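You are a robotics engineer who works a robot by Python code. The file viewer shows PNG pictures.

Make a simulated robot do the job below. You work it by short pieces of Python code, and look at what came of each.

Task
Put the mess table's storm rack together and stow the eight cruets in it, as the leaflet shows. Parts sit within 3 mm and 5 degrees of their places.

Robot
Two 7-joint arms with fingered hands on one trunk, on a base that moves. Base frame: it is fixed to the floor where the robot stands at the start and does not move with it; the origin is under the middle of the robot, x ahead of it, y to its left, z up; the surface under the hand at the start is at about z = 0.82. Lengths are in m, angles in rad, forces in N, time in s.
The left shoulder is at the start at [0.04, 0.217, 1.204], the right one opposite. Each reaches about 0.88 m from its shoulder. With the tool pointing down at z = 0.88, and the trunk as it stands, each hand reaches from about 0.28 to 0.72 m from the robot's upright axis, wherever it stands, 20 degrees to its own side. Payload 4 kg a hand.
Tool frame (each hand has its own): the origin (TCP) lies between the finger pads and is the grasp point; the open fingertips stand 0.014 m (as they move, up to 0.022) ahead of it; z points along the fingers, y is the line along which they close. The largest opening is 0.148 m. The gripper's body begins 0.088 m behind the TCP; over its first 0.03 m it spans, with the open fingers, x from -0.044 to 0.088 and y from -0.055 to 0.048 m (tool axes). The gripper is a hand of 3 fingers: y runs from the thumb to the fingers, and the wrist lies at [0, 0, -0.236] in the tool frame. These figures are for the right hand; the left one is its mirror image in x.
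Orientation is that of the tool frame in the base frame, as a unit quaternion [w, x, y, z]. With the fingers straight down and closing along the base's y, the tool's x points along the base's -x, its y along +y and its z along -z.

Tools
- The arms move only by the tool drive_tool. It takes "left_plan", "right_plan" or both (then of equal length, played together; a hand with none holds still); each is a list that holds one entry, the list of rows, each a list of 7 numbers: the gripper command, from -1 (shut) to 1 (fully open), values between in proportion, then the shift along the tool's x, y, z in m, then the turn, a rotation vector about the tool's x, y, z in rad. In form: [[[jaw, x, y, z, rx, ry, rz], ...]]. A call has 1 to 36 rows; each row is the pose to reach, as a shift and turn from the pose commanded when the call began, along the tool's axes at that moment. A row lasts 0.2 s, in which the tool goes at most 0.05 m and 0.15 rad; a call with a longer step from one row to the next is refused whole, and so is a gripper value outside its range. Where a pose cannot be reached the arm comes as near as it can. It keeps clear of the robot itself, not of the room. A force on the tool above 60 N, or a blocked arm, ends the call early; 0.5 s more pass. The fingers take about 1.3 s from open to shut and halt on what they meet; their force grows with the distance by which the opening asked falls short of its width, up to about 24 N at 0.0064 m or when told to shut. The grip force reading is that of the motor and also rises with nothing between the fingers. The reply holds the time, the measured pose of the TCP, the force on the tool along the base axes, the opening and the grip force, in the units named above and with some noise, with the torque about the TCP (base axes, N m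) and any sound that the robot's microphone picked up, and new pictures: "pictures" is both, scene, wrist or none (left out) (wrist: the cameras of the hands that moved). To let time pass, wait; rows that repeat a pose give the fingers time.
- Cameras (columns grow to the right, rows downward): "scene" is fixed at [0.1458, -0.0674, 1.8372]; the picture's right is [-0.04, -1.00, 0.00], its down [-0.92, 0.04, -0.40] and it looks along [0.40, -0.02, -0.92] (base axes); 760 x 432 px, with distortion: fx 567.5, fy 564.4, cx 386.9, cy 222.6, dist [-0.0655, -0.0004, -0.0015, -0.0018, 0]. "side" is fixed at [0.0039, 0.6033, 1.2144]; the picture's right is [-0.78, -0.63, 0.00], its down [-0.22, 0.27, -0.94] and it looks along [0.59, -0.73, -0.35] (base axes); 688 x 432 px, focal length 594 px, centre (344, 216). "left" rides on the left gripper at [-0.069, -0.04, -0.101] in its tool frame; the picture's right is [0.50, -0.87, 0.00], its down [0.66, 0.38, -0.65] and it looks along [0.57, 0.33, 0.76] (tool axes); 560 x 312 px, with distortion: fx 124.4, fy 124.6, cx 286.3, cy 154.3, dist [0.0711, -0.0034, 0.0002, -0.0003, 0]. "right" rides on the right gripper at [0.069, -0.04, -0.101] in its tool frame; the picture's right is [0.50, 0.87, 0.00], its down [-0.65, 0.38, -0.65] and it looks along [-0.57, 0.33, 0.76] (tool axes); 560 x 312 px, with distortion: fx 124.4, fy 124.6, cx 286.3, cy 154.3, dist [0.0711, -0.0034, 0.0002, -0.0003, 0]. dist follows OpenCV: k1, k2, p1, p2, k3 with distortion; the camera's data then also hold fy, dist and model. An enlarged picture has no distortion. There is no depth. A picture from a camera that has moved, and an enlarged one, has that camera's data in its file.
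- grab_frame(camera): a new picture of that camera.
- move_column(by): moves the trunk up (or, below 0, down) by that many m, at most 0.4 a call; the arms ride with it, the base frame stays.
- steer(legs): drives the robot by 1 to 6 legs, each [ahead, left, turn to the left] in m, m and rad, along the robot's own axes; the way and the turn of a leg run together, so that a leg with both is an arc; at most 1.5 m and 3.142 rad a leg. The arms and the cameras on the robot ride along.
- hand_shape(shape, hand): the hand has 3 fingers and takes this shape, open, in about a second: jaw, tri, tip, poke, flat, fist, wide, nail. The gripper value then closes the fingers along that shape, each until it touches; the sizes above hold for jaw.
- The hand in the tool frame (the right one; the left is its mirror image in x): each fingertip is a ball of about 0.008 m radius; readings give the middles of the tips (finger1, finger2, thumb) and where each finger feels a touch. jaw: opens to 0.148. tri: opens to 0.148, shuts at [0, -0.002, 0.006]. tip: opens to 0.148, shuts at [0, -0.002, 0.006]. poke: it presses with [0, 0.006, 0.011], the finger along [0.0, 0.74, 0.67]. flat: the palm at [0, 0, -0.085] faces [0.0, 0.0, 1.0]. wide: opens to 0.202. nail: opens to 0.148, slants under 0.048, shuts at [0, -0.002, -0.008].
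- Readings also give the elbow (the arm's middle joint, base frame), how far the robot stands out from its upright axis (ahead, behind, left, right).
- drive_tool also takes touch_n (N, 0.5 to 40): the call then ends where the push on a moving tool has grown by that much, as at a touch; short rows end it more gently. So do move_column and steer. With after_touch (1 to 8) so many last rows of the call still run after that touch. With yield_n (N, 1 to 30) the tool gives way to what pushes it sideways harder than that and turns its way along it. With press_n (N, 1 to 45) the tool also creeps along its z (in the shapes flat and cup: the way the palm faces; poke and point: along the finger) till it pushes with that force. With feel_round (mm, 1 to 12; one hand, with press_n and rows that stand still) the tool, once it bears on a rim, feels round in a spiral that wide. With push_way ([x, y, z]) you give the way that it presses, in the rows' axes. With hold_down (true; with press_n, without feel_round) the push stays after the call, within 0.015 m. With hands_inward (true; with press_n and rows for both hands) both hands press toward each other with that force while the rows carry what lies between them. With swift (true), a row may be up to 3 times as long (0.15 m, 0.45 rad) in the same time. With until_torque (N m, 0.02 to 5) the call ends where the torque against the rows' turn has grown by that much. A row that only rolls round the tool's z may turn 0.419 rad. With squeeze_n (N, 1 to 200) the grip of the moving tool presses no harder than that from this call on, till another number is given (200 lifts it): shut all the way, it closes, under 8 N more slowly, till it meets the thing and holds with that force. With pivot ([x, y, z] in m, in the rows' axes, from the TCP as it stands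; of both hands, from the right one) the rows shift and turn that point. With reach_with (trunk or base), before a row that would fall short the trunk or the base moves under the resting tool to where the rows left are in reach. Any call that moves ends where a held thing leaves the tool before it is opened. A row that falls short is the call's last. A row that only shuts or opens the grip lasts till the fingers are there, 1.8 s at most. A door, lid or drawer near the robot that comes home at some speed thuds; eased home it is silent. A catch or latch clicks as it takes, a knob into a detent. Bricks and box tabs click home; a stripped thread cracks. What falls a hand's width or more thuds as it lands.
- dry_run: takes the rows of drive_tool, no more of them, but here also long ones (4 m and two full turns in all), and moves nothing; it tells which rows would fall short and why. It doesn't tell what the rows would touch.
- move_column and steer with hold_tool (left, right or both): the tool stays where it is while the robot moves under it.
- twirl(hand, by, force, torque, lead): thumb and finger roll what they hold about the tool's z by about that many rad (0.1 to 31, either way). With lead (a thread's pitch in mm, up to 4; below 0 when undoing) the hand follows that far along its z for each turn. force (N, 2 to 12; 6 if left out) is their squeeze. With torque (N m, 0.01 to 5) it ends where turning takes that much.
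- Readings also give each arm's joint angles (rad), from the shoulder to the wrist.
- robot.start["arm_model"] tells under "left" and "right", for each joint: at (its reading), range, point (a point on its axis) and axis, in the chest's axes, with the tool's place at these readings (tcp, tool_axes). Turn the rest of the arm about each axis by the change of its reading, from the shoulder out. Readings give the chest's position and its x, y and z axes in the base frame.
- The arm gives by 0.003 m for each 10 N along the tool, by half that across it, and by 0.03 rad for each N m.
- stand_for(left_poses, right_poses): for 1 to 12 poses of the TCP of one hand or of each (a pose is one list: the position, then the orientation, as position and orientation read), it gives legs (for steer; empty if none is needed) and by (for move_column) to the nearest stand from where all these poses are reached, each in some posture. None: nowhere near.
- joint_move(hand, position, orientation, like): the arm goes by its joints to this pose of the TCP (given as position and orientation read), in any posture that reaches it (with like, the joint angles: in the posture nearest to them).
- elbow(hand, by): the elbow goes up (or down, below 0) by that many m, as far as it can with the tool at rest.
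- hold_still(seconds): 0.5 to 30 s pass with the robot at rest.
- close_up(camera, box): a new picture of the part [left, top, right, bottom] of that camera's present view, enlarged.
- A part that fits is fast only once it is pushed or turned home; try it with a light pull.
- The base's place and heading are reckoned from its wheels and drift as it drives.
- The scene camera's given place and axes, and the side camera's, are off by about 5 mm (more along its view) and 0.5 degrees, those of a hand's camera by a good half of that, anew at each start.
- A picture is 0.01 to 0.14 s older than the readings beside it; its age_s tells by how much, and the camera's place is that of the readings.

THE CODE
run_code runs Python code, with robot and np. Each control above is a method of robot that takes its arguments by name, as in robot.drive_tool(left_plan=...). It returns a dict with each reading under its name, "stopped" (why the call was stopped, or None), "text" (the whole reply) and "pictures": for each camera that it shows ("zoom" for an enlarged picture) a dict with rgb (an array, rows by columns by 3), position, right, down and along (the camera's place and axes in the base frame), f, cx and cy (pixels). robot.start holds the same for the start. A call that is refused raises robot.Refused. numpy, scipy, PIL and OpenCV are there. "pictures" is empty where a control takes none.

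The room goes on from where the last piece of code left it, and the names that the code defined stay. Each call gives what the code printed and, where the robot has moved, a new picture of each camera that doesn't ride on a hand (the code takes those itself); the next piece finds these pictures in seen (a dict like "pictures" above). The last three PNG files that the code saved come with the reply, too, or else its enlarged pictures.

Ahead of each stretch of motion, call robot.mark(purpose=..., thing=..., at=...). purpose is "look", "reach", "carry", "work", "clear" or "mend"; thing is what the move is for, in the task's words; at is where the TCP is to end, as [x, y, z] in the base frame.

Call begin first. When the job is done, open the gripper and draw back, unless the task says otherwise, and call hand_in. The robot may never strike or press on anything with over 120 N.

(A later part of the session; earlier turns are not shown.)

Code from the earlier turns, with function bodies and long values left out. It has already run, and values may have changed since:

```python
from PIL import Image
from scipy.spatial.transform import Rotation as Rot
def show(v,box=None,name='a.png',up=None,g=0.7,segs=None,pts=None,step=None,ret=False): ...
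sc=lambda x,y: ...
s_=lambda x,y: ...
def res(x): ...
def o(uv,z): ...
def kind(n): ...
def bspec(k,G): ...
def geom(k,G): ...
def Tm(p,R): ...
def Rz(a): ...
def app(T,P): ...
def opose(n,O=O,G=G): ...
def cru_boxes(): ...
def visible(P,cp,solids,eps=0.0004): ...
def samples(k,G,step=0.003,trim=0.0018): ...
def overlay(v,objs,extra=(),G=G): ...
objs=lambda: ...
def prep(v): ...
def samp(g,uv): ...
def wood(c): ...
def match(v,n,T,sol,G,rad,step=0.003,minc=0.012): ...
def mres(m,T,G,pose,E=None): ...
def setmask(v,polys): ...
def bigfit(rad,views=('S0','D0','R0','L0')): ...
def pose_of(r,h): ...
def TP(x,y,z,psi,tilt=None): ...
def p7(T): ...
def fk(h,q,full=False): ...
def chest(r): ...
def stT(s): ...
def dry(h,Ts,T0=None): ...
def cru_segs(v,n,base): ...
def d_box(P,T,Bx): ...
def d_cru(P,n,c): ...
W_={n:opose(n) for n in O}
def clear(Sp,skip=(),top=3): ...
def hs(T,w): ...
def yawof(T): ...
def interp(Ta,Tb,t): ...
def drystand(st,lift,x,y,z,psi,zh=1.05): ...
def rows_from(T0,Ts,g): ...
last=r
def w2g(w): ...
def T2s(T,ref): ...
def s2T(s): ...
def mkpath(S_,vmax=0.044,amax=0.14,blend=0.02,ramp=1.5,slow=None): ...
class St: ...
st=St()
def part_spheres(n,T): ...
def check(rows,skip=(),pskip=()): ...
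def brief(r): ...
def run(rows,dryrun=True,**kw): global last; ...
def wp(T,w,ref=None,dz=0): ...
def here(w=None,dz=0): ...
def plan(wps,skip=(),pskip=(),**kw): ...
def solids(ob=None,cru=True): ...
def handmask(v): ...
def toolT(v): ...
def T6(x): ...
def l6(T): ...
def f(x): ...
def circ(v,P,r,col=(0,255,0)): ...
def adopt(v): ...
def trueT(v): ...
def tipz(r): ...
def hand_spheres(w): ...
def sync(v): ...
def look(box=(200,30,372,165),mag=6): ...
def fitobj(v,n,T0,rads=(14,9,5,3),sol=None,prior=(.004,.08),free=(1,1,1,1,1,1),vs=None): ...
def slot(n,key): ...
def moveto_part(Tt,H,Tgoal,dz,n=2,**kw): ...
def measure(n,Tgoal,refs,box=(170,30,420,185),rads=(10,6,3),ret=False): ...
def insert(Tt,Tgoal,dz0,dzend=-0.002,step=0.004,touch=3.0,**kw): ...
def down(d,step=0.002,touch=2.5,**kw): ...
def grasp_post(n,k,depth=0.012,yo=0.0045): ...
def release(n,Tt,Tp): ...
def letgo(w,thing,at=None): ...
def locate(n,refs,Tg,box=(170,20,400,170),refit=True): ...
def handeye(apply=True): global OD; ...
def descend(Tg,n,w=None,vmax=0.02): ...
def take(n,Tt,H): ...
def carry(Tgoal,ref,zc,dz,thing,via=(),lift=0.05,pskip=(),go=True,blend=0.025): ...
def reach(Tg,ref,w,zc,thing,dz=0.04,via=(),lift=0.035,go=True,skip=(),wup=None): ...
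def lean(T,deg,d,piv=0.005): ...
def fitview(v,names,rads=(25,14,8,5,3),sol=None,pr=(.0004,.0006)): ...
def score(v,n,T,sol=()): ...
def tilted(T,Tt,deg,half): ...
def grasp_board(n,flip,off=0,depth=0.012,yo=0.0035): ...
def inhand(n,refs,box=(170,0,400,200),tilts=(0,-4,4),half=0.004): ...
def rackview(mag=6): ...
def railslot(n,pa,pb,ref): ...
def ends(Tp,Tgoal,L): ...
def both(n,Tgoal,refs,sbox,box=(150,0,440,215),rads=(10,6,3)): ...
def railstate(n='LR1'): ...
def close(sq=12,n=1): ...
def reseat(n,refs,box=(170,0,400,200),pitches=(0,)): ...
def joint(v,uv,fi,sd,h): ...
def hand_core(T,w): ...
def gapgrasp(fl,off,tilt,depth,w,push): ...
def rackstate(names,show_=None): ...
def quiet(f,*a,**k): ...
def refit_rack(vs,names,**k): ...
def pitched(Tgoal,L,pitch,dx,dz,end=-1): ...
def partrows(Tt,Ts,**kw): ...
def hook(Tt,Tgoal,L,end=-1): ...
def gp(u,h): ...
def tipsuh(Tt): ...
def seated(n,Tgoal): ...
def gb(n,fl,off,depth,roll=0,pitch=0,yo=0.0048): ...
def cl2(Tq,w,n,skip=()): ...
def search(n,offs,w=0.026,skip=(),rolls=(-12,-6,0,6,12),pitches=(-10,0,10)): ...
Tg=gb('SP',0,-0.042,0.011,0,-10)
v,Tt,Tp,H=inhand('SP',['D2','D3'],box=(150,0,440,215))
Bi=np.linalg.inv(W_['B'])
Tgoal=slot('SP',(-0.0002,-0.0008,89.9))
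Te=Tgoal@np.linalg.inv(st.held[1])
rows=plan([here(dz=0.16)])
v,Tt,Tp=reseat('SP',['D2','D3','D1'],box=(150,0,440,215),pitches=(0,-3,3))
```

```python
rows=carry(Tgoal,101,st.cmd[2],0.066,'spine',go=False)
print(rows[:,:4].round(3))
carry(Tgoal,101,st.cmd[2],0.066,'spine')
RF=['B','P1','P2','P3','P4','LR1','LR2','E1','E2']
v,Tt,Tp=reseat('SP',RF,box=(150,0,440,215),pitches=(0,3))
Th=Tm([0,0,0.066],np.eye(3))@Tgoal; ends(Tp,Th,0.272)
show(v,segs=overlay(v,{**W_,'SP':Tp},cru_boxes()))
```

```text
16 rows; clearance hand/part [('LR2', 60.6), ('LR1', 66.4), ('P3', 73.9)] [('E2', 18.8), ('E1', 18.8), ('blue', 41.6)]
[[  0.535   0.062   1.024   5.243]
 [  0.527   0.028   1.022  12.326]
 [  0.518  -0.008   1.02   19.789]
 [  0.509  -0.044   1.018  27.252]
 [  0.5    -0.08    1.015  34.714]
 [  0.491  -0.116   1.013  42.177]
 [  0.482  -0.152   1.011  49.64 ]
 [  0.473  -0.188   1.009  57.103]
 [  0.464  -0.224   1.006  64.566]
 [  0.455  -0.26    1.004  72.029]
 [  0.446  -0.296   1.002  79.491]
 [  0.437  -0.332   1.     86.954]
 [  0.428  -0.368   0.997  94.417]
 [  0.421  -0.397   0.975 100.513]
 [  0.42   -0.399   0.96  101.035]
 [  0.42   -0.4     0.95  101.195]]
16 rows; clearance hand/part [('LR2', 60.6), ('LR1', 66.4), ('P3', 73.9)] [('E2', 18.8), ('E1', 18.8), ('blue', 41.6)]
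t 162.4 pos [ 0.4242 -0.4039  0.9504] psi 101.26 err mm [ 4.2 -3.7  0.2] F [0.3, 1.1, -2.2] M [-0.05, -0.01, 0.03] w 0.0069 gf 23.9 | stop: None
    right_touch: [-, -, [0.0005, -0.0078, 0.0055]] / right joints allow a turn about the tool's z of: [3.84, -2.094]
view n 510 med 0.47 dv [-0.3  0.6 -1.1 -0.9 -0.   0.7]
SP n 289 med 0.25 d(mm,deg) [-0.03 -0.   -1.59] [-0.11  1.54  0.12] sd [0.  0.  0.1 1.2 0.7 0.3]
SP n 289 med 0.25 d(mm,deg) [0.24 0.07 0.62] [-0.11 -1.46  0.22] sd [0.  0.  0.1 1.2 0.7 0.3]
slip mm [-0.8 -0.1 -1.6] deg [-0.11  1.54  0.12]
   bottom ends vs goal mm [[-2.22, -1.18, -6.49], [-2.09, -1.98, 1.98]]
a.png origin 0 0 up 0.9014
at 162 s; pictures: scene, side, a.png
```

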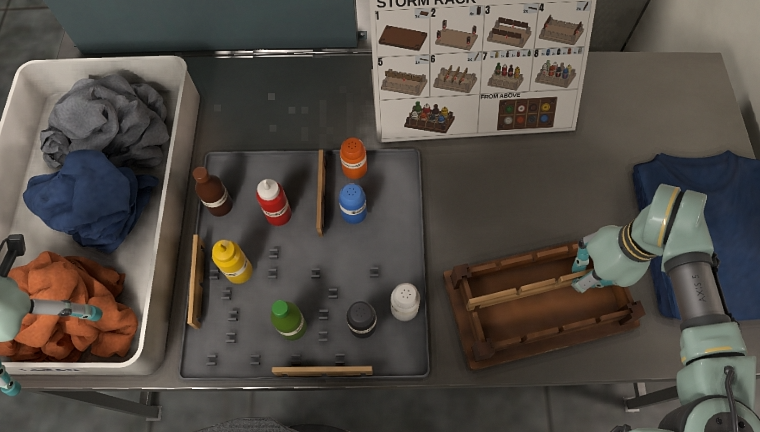

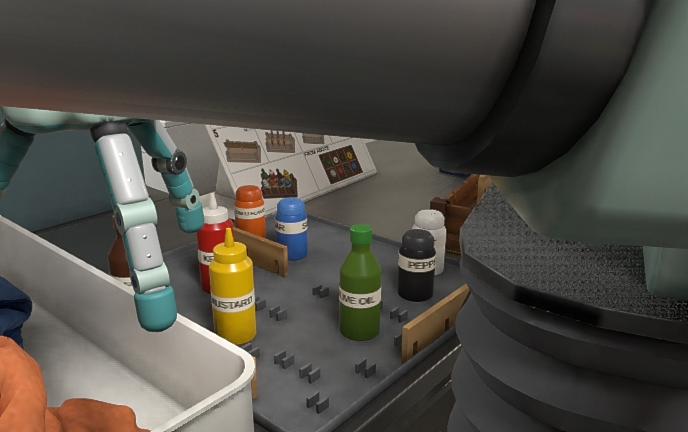

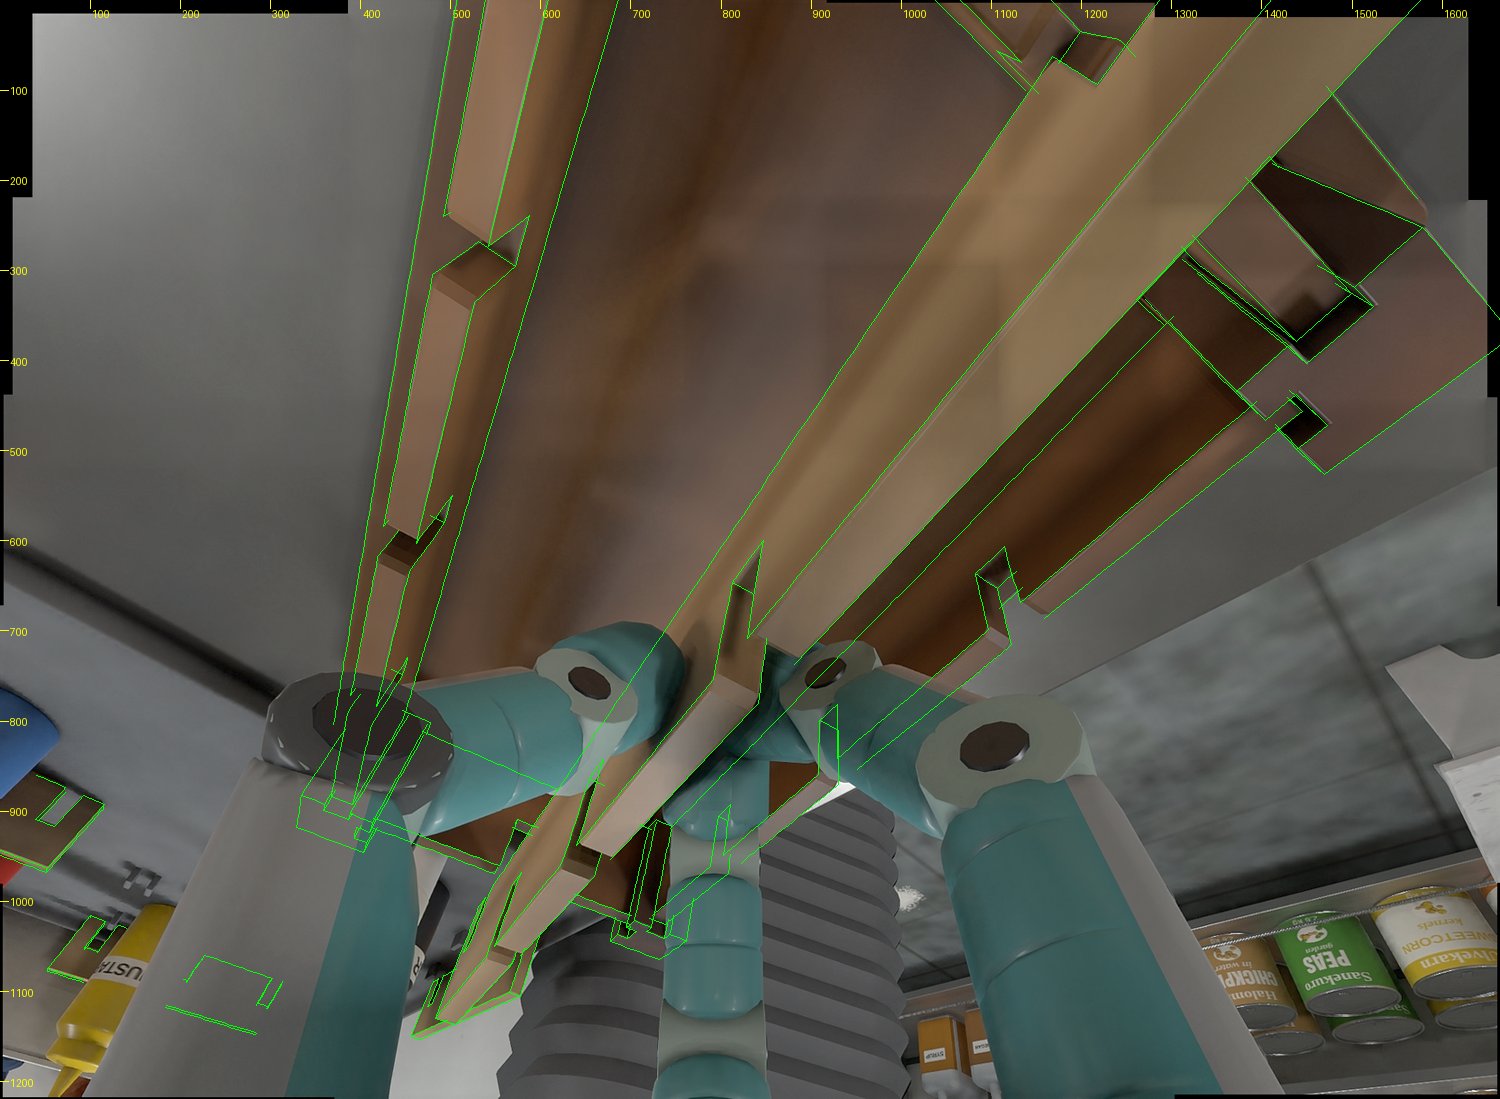

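```python
moveto_part(Tt,st.held[1],Tgoal,0.052)
Th=Tm([0,0,0.052],np.eye(3))@Tgoal
v,vs,Tt,Tp=both('SP',Th,RF,[435,225,650,375])
show(vs,segs=overlay(vs,{**W_,'SP':Tp},cru_boxes()),up=1.1)
```

```text
t 163.2 pos [ 0.4219 -0.4031  0.9384] psi 101.11 err mm [ 2.  -2.6  1.8] F [0.2, 0.0, -0.4] M [0.02, -0.01, 0.03] w 0.0069 gf 23.7 | stop: None
    right_touch: [-, -, [0.0007, -0.0071, 0.0053]] / right joints allow a turn about the tool's z of: [3.84, -2.094]
view n 467 med 0.51 dv [-0.4 -0.2 -0.6 -0.7 -0.2  1. ]
SP n 289 med 0.27 d(mm,deg) [-0.27 -0.08  0.16] [0.04 0.1  0.01] sd [0.  0.  0.1 1.3 0.8 0.3]
part vs goal mm [0.63 0.29 0.7 ] deg [0.23 0.21 0.15]
   bottom ends vs goal mm [[0.63, 0.68, 0.14], [0.63, -0.1, 1.25]]
SP n 555 med 0.20 d(mm,deg) [ 0.29  0.13 -0.39] [-0.05  0.06  0.01] sd [0.  0.  0.1 1.  0.6 0.2]
   bottom ends vs goal mm [[0.89, 0.81, -0.39], [0.89, -0.02, 1.01]]
a.png origin 0 0 up 1.1
at 163 s; pictures: scene, side, a.png
```

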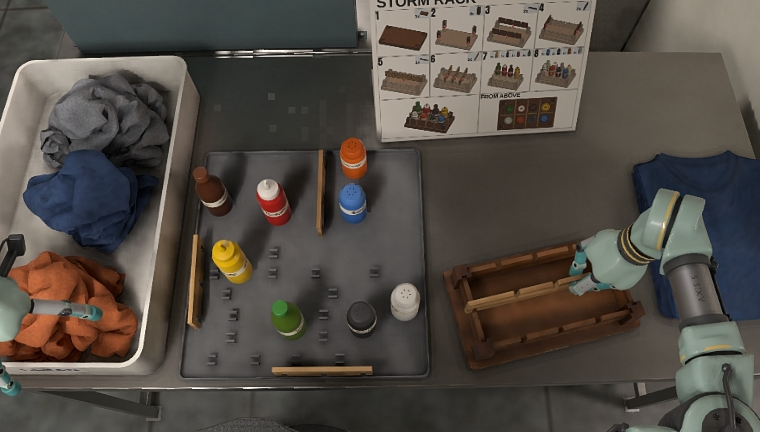

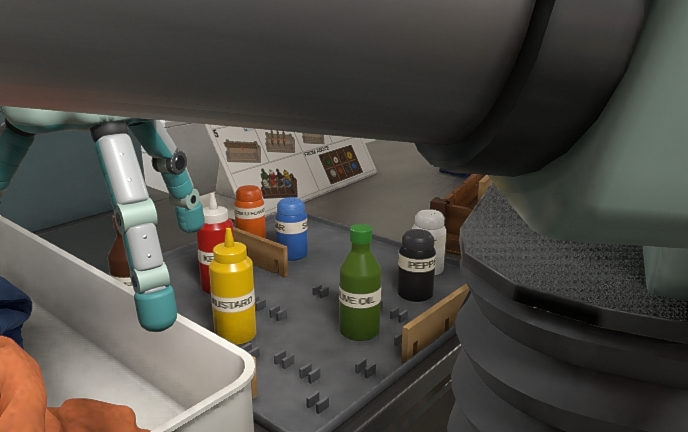

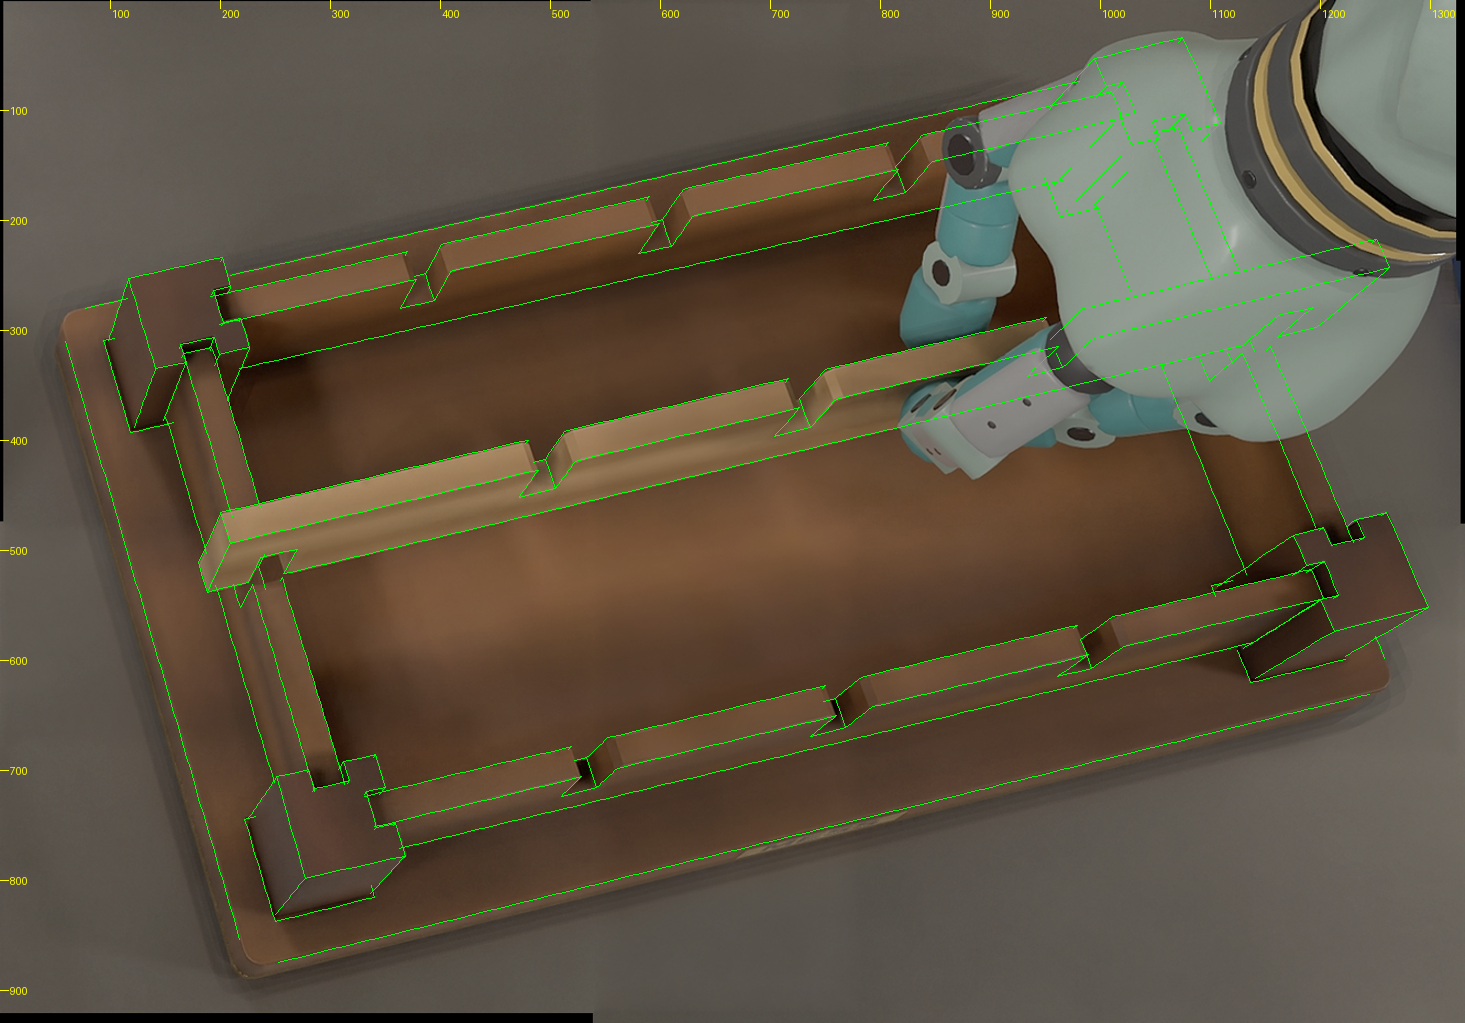

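```python
insert(Tt,Tgoal,0.050,0.029,step=0.005,touch=2.5)
Th=Tm([0,0,0.029],np.eye(3))@Tgoal
v,vs,Tt,Tp=both('SP',Th,RF,[435,225,650,375])
show(vs,segs=overlay(vs,{**W_,'SP':Tp},cru_boxes()),up=1.1)
```

```text
t 165.0 pos [ 0.4213 -0.4023  0.9138] psi 101.36 err mm [ 1.3 -1.8  0. ] F [0.1, 0.3, -0.7] M [0.0, -0.02, -0.03] w 0.0069 gf 23.8 | stop: None
    right_touch: [-, -, [-0.0001, -0.0082, 0.0049]] / right joints allow a turn about the tool's z of: [3.84, -2.094]
view n 405 med 0.53 dv [ 0.1 -0.9 -0.6 -0.8  0.   0.7]
SP n 277 med 0.24 d(mm,deg) [-0.03 -0.19 -0.04] [ 0.    0.18 -0.21] sd [0.  0.  0.1 1.3 0.7 0.3]
part vs goal mm [ 1.    0.01 -1.13] deg [-0.33  0.07 -0.02]
   bottom ends vs goal mm [[1.0, -0.03, -1.31], [1.0, 0.05, -0.95]]
SP n 534 med 0.20 d(mm,deg) [-0.24 -0.03  0.07] [0.04 0.14 0.06] sd [0.  0.  0.1 1.  0.7 0.2]
   bottom ends vs goal mm [[0.69, 0.11, -1.61], [0.69, -0.1, -0.51]]
a.png origin 0 0 up 1.1
at 165 s; pictures: scene, side, a.png
```

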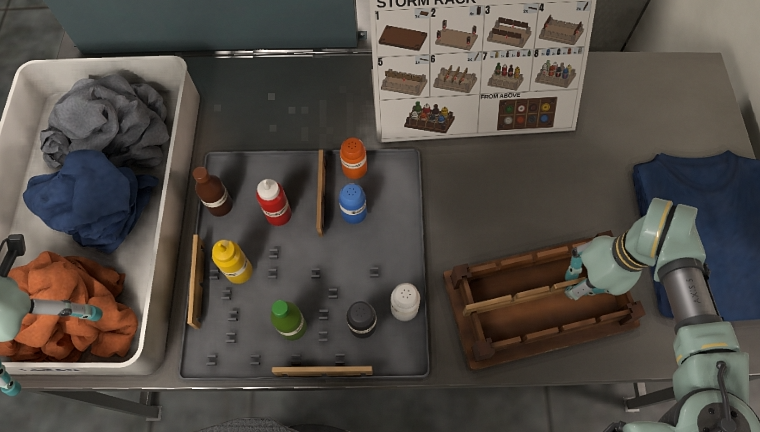

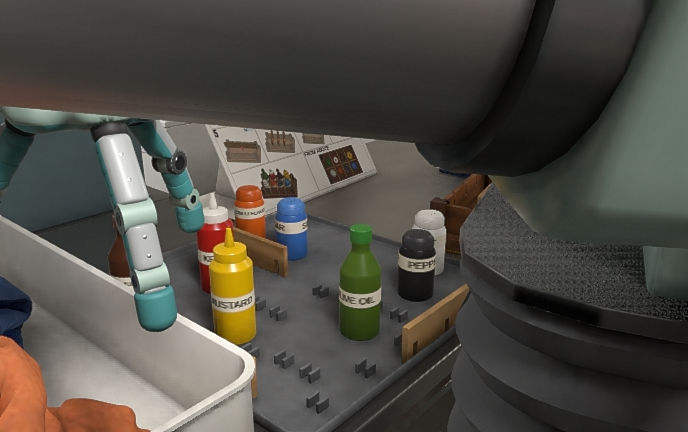

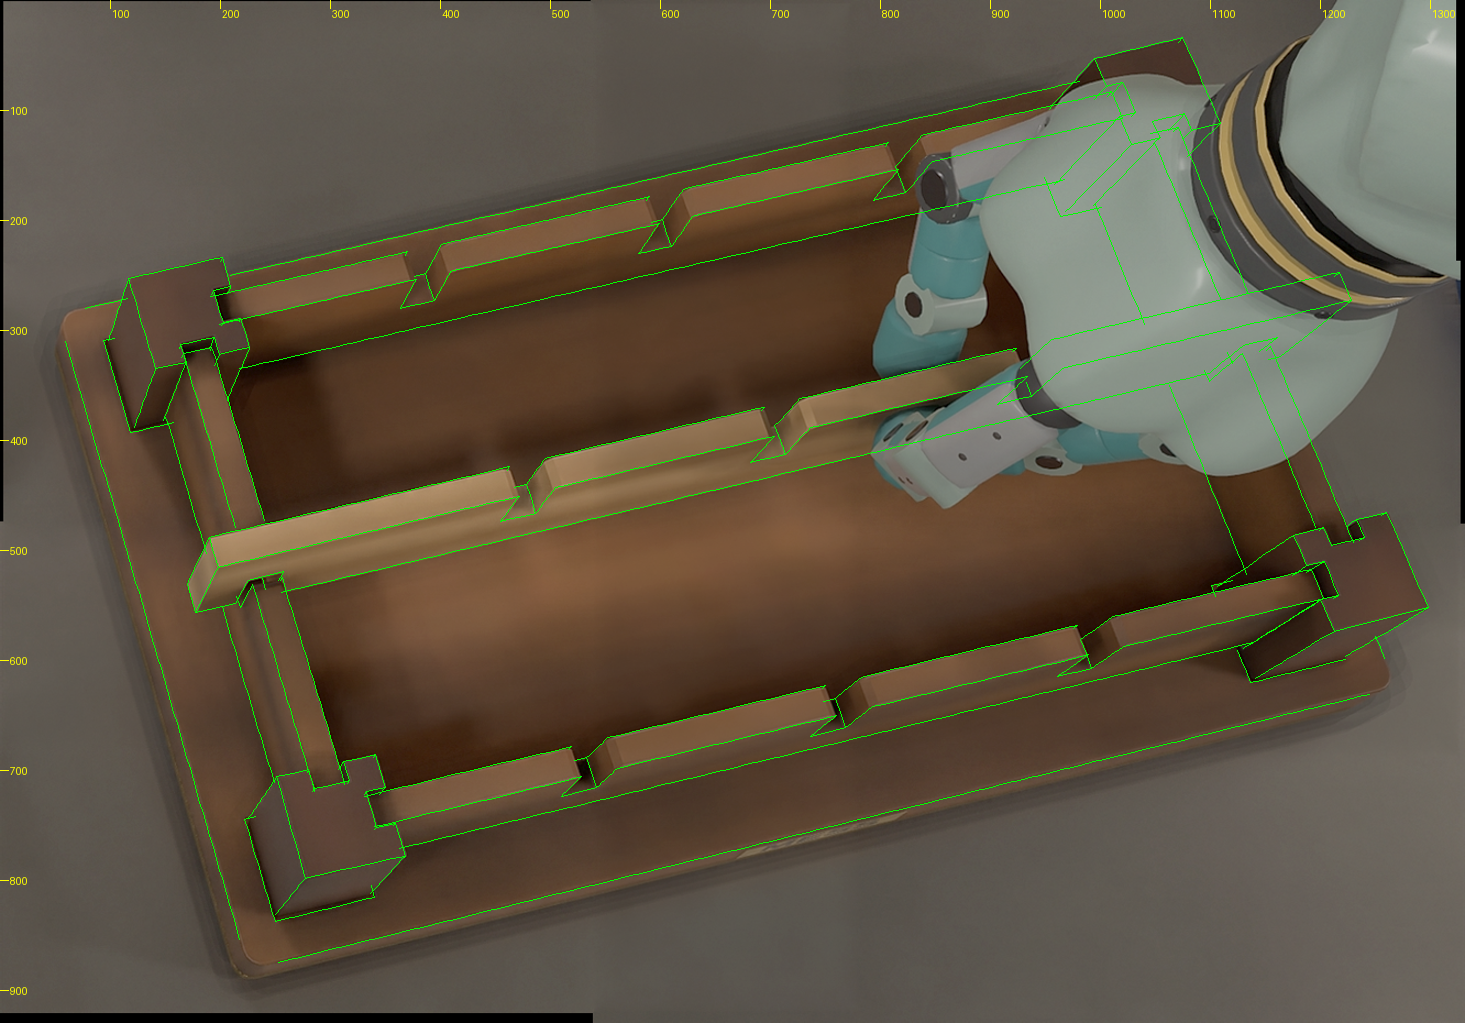

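```python
insert(Tt,Tgoal,0.026,-0.002,step=0.004,touch=3.0)
v,vs,Tt,Tp=both('SP',Tgoal,RF,[435,225,650,375])
show(vs,segs=overlay(vs,{**W_,'SP':Tp},cru_boxes()),up=1.1)
```

```text
STOPPED
t 167.5 pos [ 0.4231 -0.4016  0.8852] psi 100.63 err mm [0. 0. 0.] F [-0.8, -0.7, 0.5] M [-0.01, 0.03, 0.0] w 0.0069 gf 24.2 | stop: stopped in row 8 (right hand): the force on the tool changed by as much as was asked; the commanded pose now lies on the row's line, as far along as the tool got
    right_touch: [-, -, [0.0004, -0.0073, 0.0047]] / right joints allow a turn about the tool's z of: [3.665, -2.094] / stopped in row 8 (right hand): the force on the tool changed by as much as was asked; the commanded pose now lies on the row's line, as far along as the tool got
view n 361 med 0.45 dv [ 0.2 -0.  -1.1 -1.3 -1.4  0.8]
SP n 226 med 0.21 d(mm,deg) [ 0.81  0.52 -0.44] [-0.06 -0.26  0.36] sd [0.3 0.1 0.2 2.4 1.3 0.6]
part vs goal mm [ 1.43  0.33 -0.42] deg [ 0.27 -0.19 -0.11]
   bottom ends vs goal mm [[1.43, 0.05, 0.08], [1.43, 0.62, -0.93]]
SP n 495 med 0.24 d(mm,deg) [-0.36 -0.06  0.31] [0.16 0.17 0.08] sd [0.  0.  0.1 1.4 0.6 0.2]
   bottom ends vs goal mm [[0.98, 0.3, -0.05], [0.98, 0.42, -0.18]]
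a.png origin 0 0 up 1.1
at 167 s; pictures: scene, side, a.png
```

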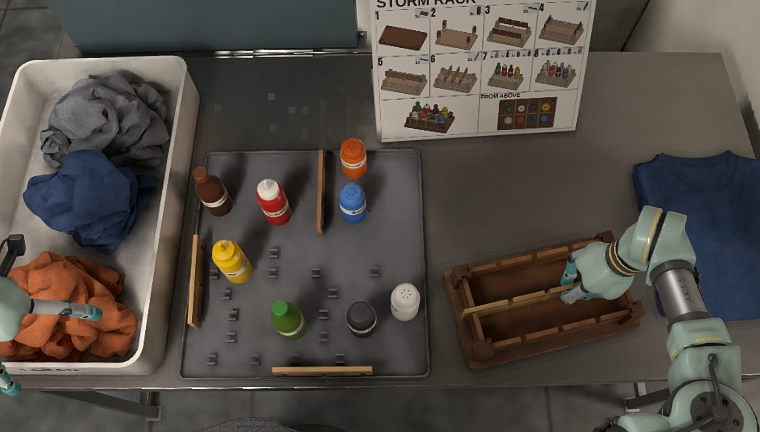

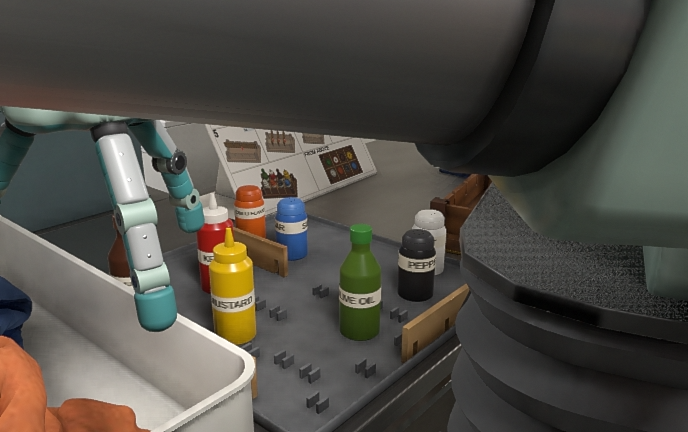

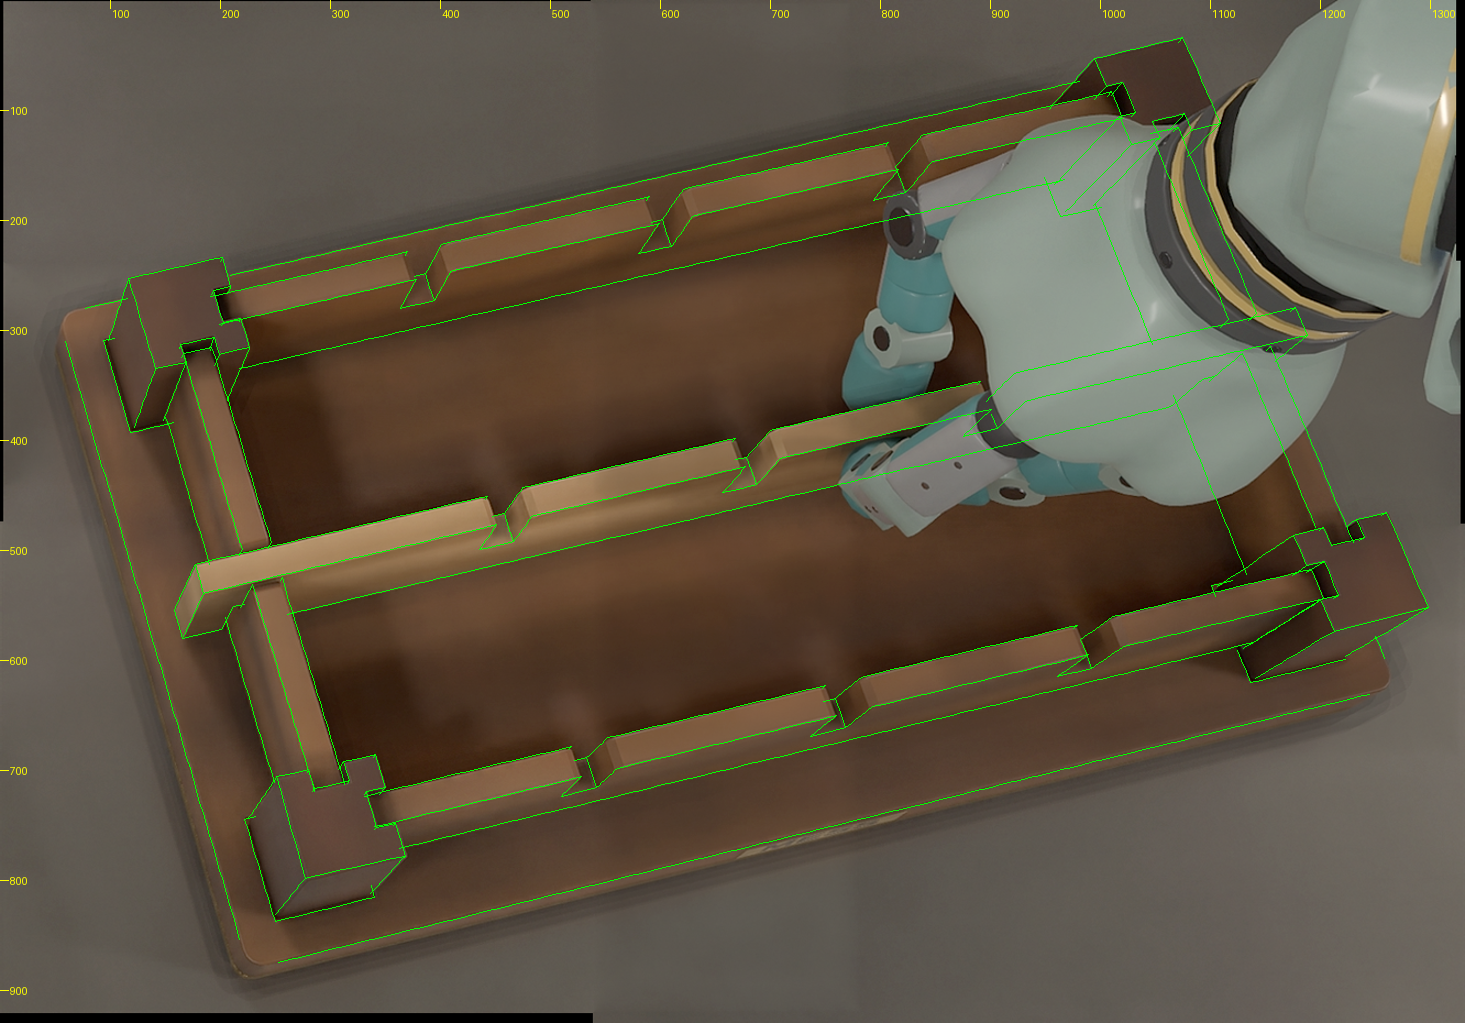

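```python
release('SP',Tt,Tp)
print(np.round(l6(np.linalg.inv(W_['B'])@W_['SP'])[:3]*1000,1))
for n in ['D1','D2','D3']:
    print(n,W_[n][:3,3].round(4),yawof(W_[n]))
    search(n,(-0.032,0.032),rolls=(-6,0,6),pitches=(-10,0,10))
```

```text
[-0.6  0.2 -0.1]
D1 [0.3034 0.0376 0.8236] 88.51316177138395
D1 0 -0.032 plain [('black', 18.7), ('green', 61.9)] best ([('black', 27.9), ('green', 56.5)], -6, 10)
D1 0 0.032 plain [('green', 9.0), ('black', 47.3)] best ([('green', 17.9), ('black', 41.6)], -6, -10)
D1 1 -0.032 plain [('black', 23.5), ('green', 35.2)] best ([('black', 27.7), ('green', 38.8)], -6, 0)
D1 1 0.032 plain [('green', 19.6), ('black', 44.5)] best ([('green', 25.9), ('black', 54.8)], -6, 10)
D2 [0.6471 0.0434 0.8236] -1.1561101951944617
D2 0 -0.032 plain [('blue', -11.2), ('red', 18.5)] best ([('blue', -11.2), ('red', 18.5)], 0, 0)
D2 0 0.032 plain [('orange', 4.4), ('red', 21.9)] best ([('orange', 13.9), ('red', 15.9)], -6, -10)
D2 1 -0.032 plain [('red', 0.0), ('blue', 15.6)] best ([('red', 4.9), ('blue', 15.3)], 6, 0)
D2 1 0.032 plain [('orange', 2.6), ('blue', 6.6)] best ([('orange', 6.4), ('blue', 10.6)], -6, 0)
D3 [0.4744 0.2708 0.8236] 1.5437557202475924
D3 0 -0.032 plain [('basket', 5.5), ('basket', 8.0)] best ([('basket', 10.2), ('basket', 12.7)], 6, 0)
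D3 0 0.032 plain [('yellow', -9.7), ('basket', 1.9)] best ([('basket', -2.4), ('yellow', -2.0)], -6, 10)
D3 1 -0.032 plain [('basket', -9.4), ('basket', -6.9)] best ([('basket', -4.5), ('basket', -2.0)], 6, 0)
D3 1 0.032 plain [('basket', -13.0), ('basket', -10.5)] best ([('basket', -8.1), ('basket', -5.6)], 6, 0)
at 167 s; pictures: none, as the robot has not moved
```

```python
def dry(wps,ref=None):
    rows=np.array(wps); pl=rows_from(s2T(st.cmd),[s2T(s) for s in rows],[w2g(s[6]) for s in rows]); return robot.dry_run(right_plan=[pl])['text']
for off,ro,pi in [(0.032,0,0),(0.03,0,-8),(0.03,0,-12),(-0.03,0,0),(-0.03,0,8)]:
    Tq=gb('D1',0,off,0.011,ro,pi); g=wp(Tq,0.026,ref=88)
    a=here(w=0.02,dz=0.1); b=a.copy(); b[:2]=[0.37,-0.1]; c=g.copy(); c[2]=a[2]
    print(off,ro,pi,cl2(Tq,0.026,'D1'),dry([a,b,c,g])[:230])
for off in (0.026,0.029,0.032):
    for ro,pi in [(0,0),(0,-6),(0,-10),(0,-14),(-4,-10)]:
        print('D2',off,ro,pi,cl2(gb('D2',0,off,0.011,ro,pi),0.026,'D2'))
for off in (-0.028,-0.034,-0.038):
    for ro,pi in [(0,0),(4,0),(8,0),(4,-6)]:
        print('D3',off,ro,pi,cl2(gb('D3',0,off,0.011,ro,pi),0.026,'D3'),clear(hs(gb('D3',0,off,0.011,ro,pi),0.026),['D3'],4)[2:])
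Image.new('RGB',(8,8)).save('z.png')
```

```text
0.032 0 0 [('green', 9.0), ('black', 47.3)] right hand would fall short: row 3, 4 (row 3: joint 4 at its end (1 is at the shoulder); short by 0.127 m and 0.209 rad; the last pose is in reach with the trunk moved by 0.05 m; with reach_with the robot looks for a place from wh
0.03 0 -8 [('green', 14.4), ('black', 34.8)] right hand would fall short: row 3, 4 (row 3: joint 4 at its end (1 is at the shoulder); short by 0.124 m and 0.157 rad; the last pose is in reach with the trunk moved by 0.05 m; with reach_with the robot looks for a place from wh
0.03 0 -12 [('green', 16.6), ('black', 29.1)] right hand would fall short: row 3, 4 (row 3: joint 4 at its end (1 is at the shoulder); short by 0.122 m and 0.14 rad; the last pose is in reach with the trunk moved by 0.1 m; with reach_with the robot looks for a place from whic
-0.03 0 0 [('black', 20.1), ('green', 60.1)] right hand would fall short: row 3, 4 (row 3: joint 4 at its end (1 is at the shoulder); short by 0.087 m and 0.209 rad; the last pose is in reach with the trunk moved by 0.1 m; with reach_with the robot looks for a place from whi
-0.03 0 8 [('black', 24.5), ('green', 52.5)] right hand would fall short: row 3, 4 (row 3: joint 4 at its end (1 is at the shoulder); short by 0.091 m and 0.314 rad; the last pose is in reach with the trunk moved by 0.05 m; with reach_with the robot looks for a place from wh
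D2 0.026 0 0 [('orange', 9.8), ('red', 19.9)]
D2 0.026 0 -6 [('orange', 14.2), ('red', 18.7)]
D2 0.026 0 -10 [('orange', 17.0), ('red', 18.2)]
D2 0.026 0 -14 [('blue', 17.0), ('red', 17.8)]
D2 0.026 -4 -10 [('red', 15.6), ('orange', 18.5)]
D2 0.029 0 0 [('orange', 7.1), ('red', 20.8)]
D2 0.029 0 -6 [('orange', 11.4), ('red', 19.5)]
D2 0.029 0 -10 [('orange', 14.2), ('red', 18.8)]
D2 0.029 0 -14 [('orange', 16.5), ('red', 18.3)]
D2 0.029 -4 -10 [('orange', 15.7), ('red', 16.3)]
D2 0.032 0 0 [('orange', 4.4), ('red', 21.9)]
D2 0.032 0 -6 [('orange', 8.6), ('red', 20.4)]
D2 0.032 0 -10 [('orange', 11.4), ('red', 19.6)]
D2 0.032 0 -14 [('orange', 13.9), ('red', 19.0)]
D2 0.032 -4 -10 [('orange', 13.0), ('red', 17.1)]
D3 -0.028 0 0 [('basket', 5.3), ('basket', 7.8)] [('green', 102.4), ('brown', 123.7)]
D3 -0.028 4 0 [('basket', 8.4), ('basket', 10.9)] [('green', 94.2), ('brown', 122.5)]
D3 -0.028 8 0 [('basket', 11.6), ('basket', 14.1)] [('green', 86.3), ('brown', 121.4)]
D3 -0.028 4 -6 [('basket', 8.8), ('basket', 11.3)] [('green', 95.7), ('D1', 124.1)]
D3 -0.034 0 0 [('basket', 5.6), ('basket', 8.1)] [('green', 101.5), ('brown', 129.2)]
D3 -0.034 4 0 [('basket', 8.7), ('basket', 11.2)] [('green', 95.0), ('brown', 128.1)]
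D3 -0.034 8 0 [('basket', 11.9), ('basket', 14.4)] [('green', 87.1), ('D1', 124.3)]
D3 -0.034 4 -6 [('basket', 9.1), ('basket', 11.6)] [('green', 97.0), ('D1', 122.0)]
D3 -0.038 0 0 [('basket', 5.8), ('basket', 8.3)] [('green', 100.0), ('brown', 133.0)]
D3 -0.038 4 0 [('basket', 8.9), ('basket', 11.4)] [('green', 95.7), ('D1', 130.0)]
D3 -0.038 8 0 [('basket', 12.2), ('basket', 14.7)] [('green', 87.8), ('D1', 122.7)]
D3 -0.038 4 -6 [('basket', 9.4), ('basket', 11.9)] [('green', 95.5), ('D1', 120.7)]
at 167 s; pictures: scene, side, z.png
```

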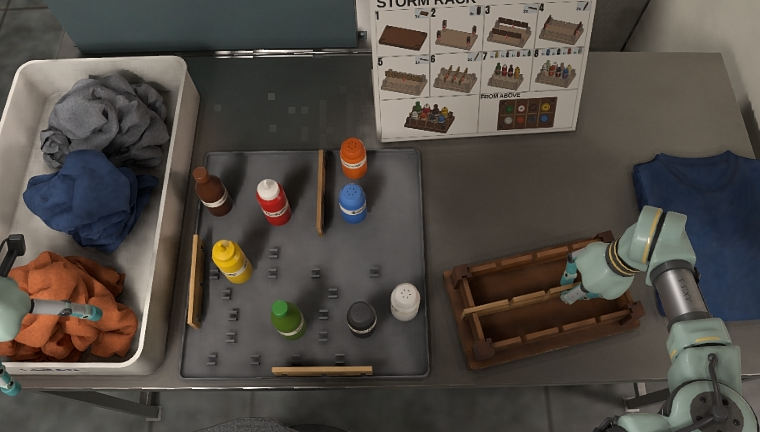

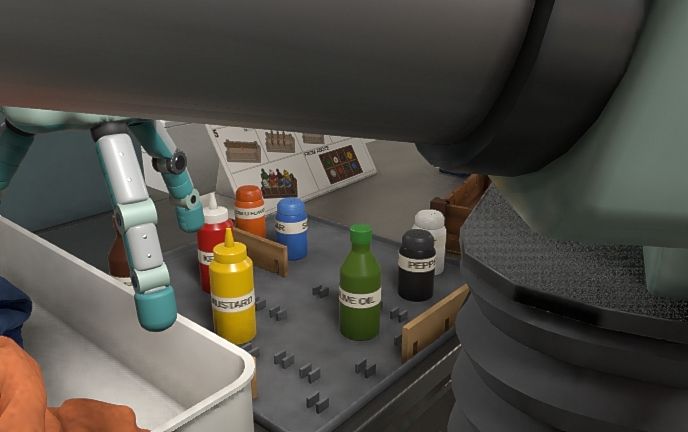

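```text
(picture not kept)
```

```python
am=robot.start['arm_model']['right']
print(am if not isinstance(am,dict) else {k:(v if k!='joints' else '') for k,v in am.items()})
print(last['text'])
```

```text
{'at': [1.76121, 0.68591, -1.31737, 2.00364, -2.13558, 2.33106, 2.08584], 'range': [[-1.15192, 2.96706], [-0.40143, 2.56563], [-2.56563, 2.56563], [0.03491, 2.51327], [-2.86234, 2.86234], [-2.86234, 2.86234], [-3.00197, 3.00197]], 'point': [[0.0347, -0.1464, 0.001], [0.0347, -0.2166, 0.001], [0.1179, -0.286, 0.0174], [0.3286, -0.4254, 0.0667], [0.3726, -0.3492, 0.0992], [0.4073, -0.1705, 0.1498], [0.4077, -0.1705, 0.0949]], 'axis': [[0.0, -1.0, 0.0], [0.1936, 0.0, -0.9811], [0.7592, -0.6334, 0.1498], [-0.3432, -0.194, 0.919], [0.1835, 0.9457, 0.2682], [-0.4229, 0.7536, -0.5032], [0.0076, 0.0003, -1.0]], 'slides': [False, False, False, False, False, False, False], 'tcp': [0.409, -0.1705, -0.0858], 'tool_axes': [[-1.0, -0.0002, -0.0076], [-0.0003, 1.0, 0.0003], [0.0076, 0.0003, -1.0]]}
time: 167.5
left_position: [0.3426, 0.4246, 1.055]
left_orientation: [-0.001, -0.135, 0.991, 0.001]
left_ft_force: [-0.5, 0.4, -0.1]
left_ft_torque: [0.0, 0.01, 0.02]
left_grip_width: 0.148
left_gripper_force: 0.0
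left_shape: jaw
left_fingertips: [[-0.0713, 0.041, 0.0061], [0.0706, 0.0415, 0.0062], [-0.0005, -0.082, 0.0058]]
left_joint angles: [1.716, 0.735, -1.431, 2.07, -2.101, 2.14, -0.951]
left_elbow: [0.1882, 0.6546, 1.2432]
right_position: [0.4231, -0.4016, 0.8852]
right_orientation: [-0.086, 0.764, -0.634, -0.084]
right_ft_force: [-0.8, -0.7, 0.5]
right_ft_torque: [-0.01, 0.03, 0.0]
right_grip_width: 0.0069
right_gripper_force: 24.2
right_shape: jaw
right_fingertips: [[0.0043, 0.0043, 0.004], [-0.0056, 0.0046, 0.0047], [0.0002, -0.0128, 0.0061]]
right_touch: [-, -, [0.0004, -0.0073, 0.0047]]
right_joint angles: [1.337, 1.721, -1.662, 1.408, -1.686, 1.543, -0.766]
right_elbow: [0.1594, -0.4116, 1.2008]
right joints allow a turn about the tool's z of: [3.665, -2.094]
trunk travel left (down, up): [-0.367, 0.139]
robot x, y, heading: [-0.0136, 0.1444, 0.276]
stands out: [0.512, 0.276, 0.504, 0.766]
chest position: [-0.0079, 0.1422, 1.1957]
chest axes: [[0.9632, 0.2689, -0.003], [-0.2689, 0.9632, 0.0017], [0.0034, -0.0008, 1.0]]
stopped in row 8 (right hand): the force on the tool changed by as much as was asked; the commanded pose now lies on the row's line, as far along as the tool got
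at 167 s; pictures: none, as the robot has not moved
```

```python
Pj=np.array(am['point']); Aj=np.array(am['axis']); q0=np.array(am['at']); RG=np.array(am['range'])
def fk(q):
    T=np.eye(4); out=[]
    for p,a,d in zip(Pj,Aj,np.array(q)-q0):
        out.append(app(T,p)); R=Rot.from_rotvec(a/np.linalg.norm(a)*d).as_matrix(); T=T@Tm(p-R@p,R)
    return T@Tm(am['tcp'],np.array(am['tool_axes']).T),np.array(out)
for q4 in (0.03,0.5,1,2,2.3,2.45,2.513):
    q=q0.copy(); q[3]=q4; T,P=fk(q); print(q4,np.linalg.norm(P[5]-P[1]).round(4))
C=Tm(last['chest_position'],np.array(last['chest_axes']).T) if 'chest_position' in last else None
print([k for k in last if 'chest' in k or 'joint' in k or 'trunk' in k])
```

```text
0.03 0.6438
0.5 0.6383
1 0.5946
2 0.4047
2.3 0.3274
2.45 0.2866
2.513 0.2691
['left_joint angles', 'right_joint angles', "right joints allow a turn about the tool's z of", 'trunk travel left (down, up)', 'chest position', 'chest axes']
at 167 s; pictures: none, as the robot has not moved
```

```python
robot.mark(purpose='clear',thing='spine',at=[float(x) for x in here(dz=0.12)[:3]])
run([here(w=0.022)],dryrun=False)
r=robot.move_column(by=0.12); last=r; st.cmd[2]+=0.12; brief(r); print(r['chest position'],r['trunk travel left (down, up)'])
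def shoulder(): 
    return np.array(last['chest position'])+np.array(last['chest axes']).T@Pj[1]
def wd(rows):
    s=shoulder(); return np.array([np.linalg.norm(app(s2T(x),[0,0,-0.236])-s) for x in np.atleast_2d(rows)]).round(3)
Tg=gb('D1',0,-0.03,0.011,0,12); print(cl2(Tg,0.026,'D1'))
h=wp(Tg,0.026,ref=88,dz=0.04); a=here()
mid=lambda t,xyz:np.r_[xyz,a[3:]+(h[3:]-a[3:])*t]
rows=plan([mid(0.7,[0.365,-0.10,0.985]),mid(1,[0.33,-0.01,0.96]),mid(1,[h[0],h[1],0.93]),h],blend=0.022)
print(wd(rows)); print(rows[:,:4].round(3)); print(dry(rows))
```

```text
t 168.8 pos [ 0.4233 -0.4014  0.8853] psi 100.63 err mm [ 3.6 -1.6  0.7] F [0.2, -1.1, 0.4] M [0.04, -0.01, 0.01] w 0.0228 gf 0.0 | stop: None
    right_mean force: [-0.17, -0.19, 0.18] / right joints allow a turn about the tool's z of: [3.665, -2.094]
t 171.1 pos [ 0.4221 -0.4028  1.005 ] psi 100.79 err mm [ 2.4 -3.   0.4] F [0.5, 0.1, -0.3] M [0.0, 0.04, -0.01] w 0.0224 gf 0.1 | stop: None
[-0.0079, 0.1434, 1.3159] [-0.487, 0.019]
[('black', 26.8), ('green', 47.5)]
12 rows; clearance hand/part [('D1', 15.9), ('black', 31.5), ('white', 52.3)] []
[0.512 0.471 0.43  0.392 0.358 0.33  0.309 0.295 0.289 0.29  0.295 0.303]
[[  0.416  -0.381   1.003 100.142]
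 [  0.409  -0.34    1.001  98.975]
 [  0.401  -0.297   0.998  97.761]
 [  0.393  -0.255   0.995  96.547]
 [  0.385  -0.212   0.992  95.334]
 [  0.378  -0.169   0.99   94.12 ]
 [  0.37   -0.126   0.986  92.895]
 [  0.359  -0.085   0.98   91.51 ]
 [  0.344  -0.045   0.97   89.948]
 [  0.324  -0.01    0.953  88.726]
 [  0.302   0.006   0.923  88.515]
 [  0.298   0.009   0.905  88.513]]
every row is in reach
right fingertips at the last pose, as now bent (base frame): [[0.288, -0.011, 0.905], [0.289, 0.02, 0.898], [0.317, 0.004, 0.901]]
at 171 s; pictures: scene, side
```

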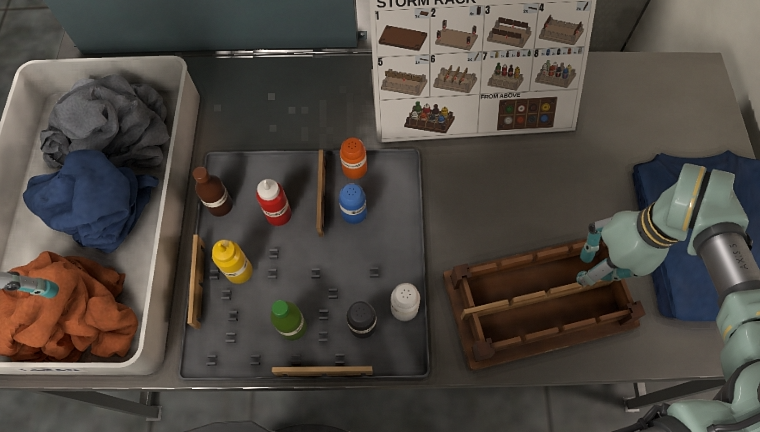

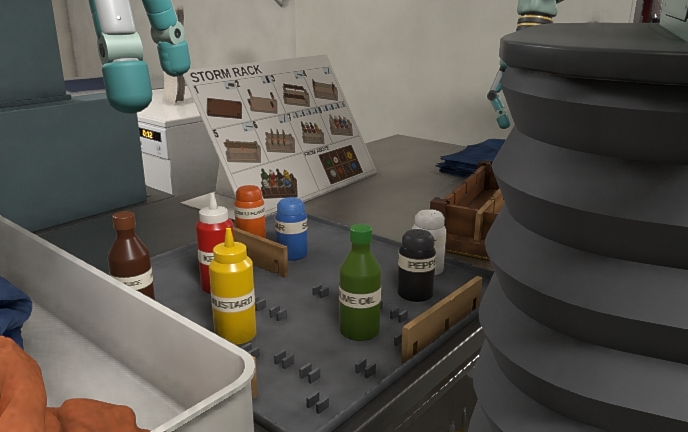

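```python
robot.mark(purpose='reach',thing='divider',at=Tg[:3,3].tolist()); run(rows)
Th=Tg.copy(); Th[2,3]+=0.04
v,Tt=locate('D1',[],Th,box=(150,0,440,215))
show(v,segs=overlay(v,W_,cru_boxes()))
```

```text
t 174.7 pos [0.2977 0.0054 0.9069] psi 88.62 err mm [-0.2 -3.3  2.2] F [-0.3, 0.1, 0.1] M [0.03, 0.03, 0.01] w 0.0258 gf 0.0 | stop: None
    right joints allow a turn about the tool's z of: [1.745, -5.061]
view n 104 med 0.30 dv [-0.2  0.8 -0.3  0.3  0.1  0.8]
tool vs grasp mm [ 1.2  2.4 -2.5] deg [-0.06 -0.37 -0.09]
a.png origin 0 0 up 0.9014
at 175 s; pictures: scene, side, a.png
```

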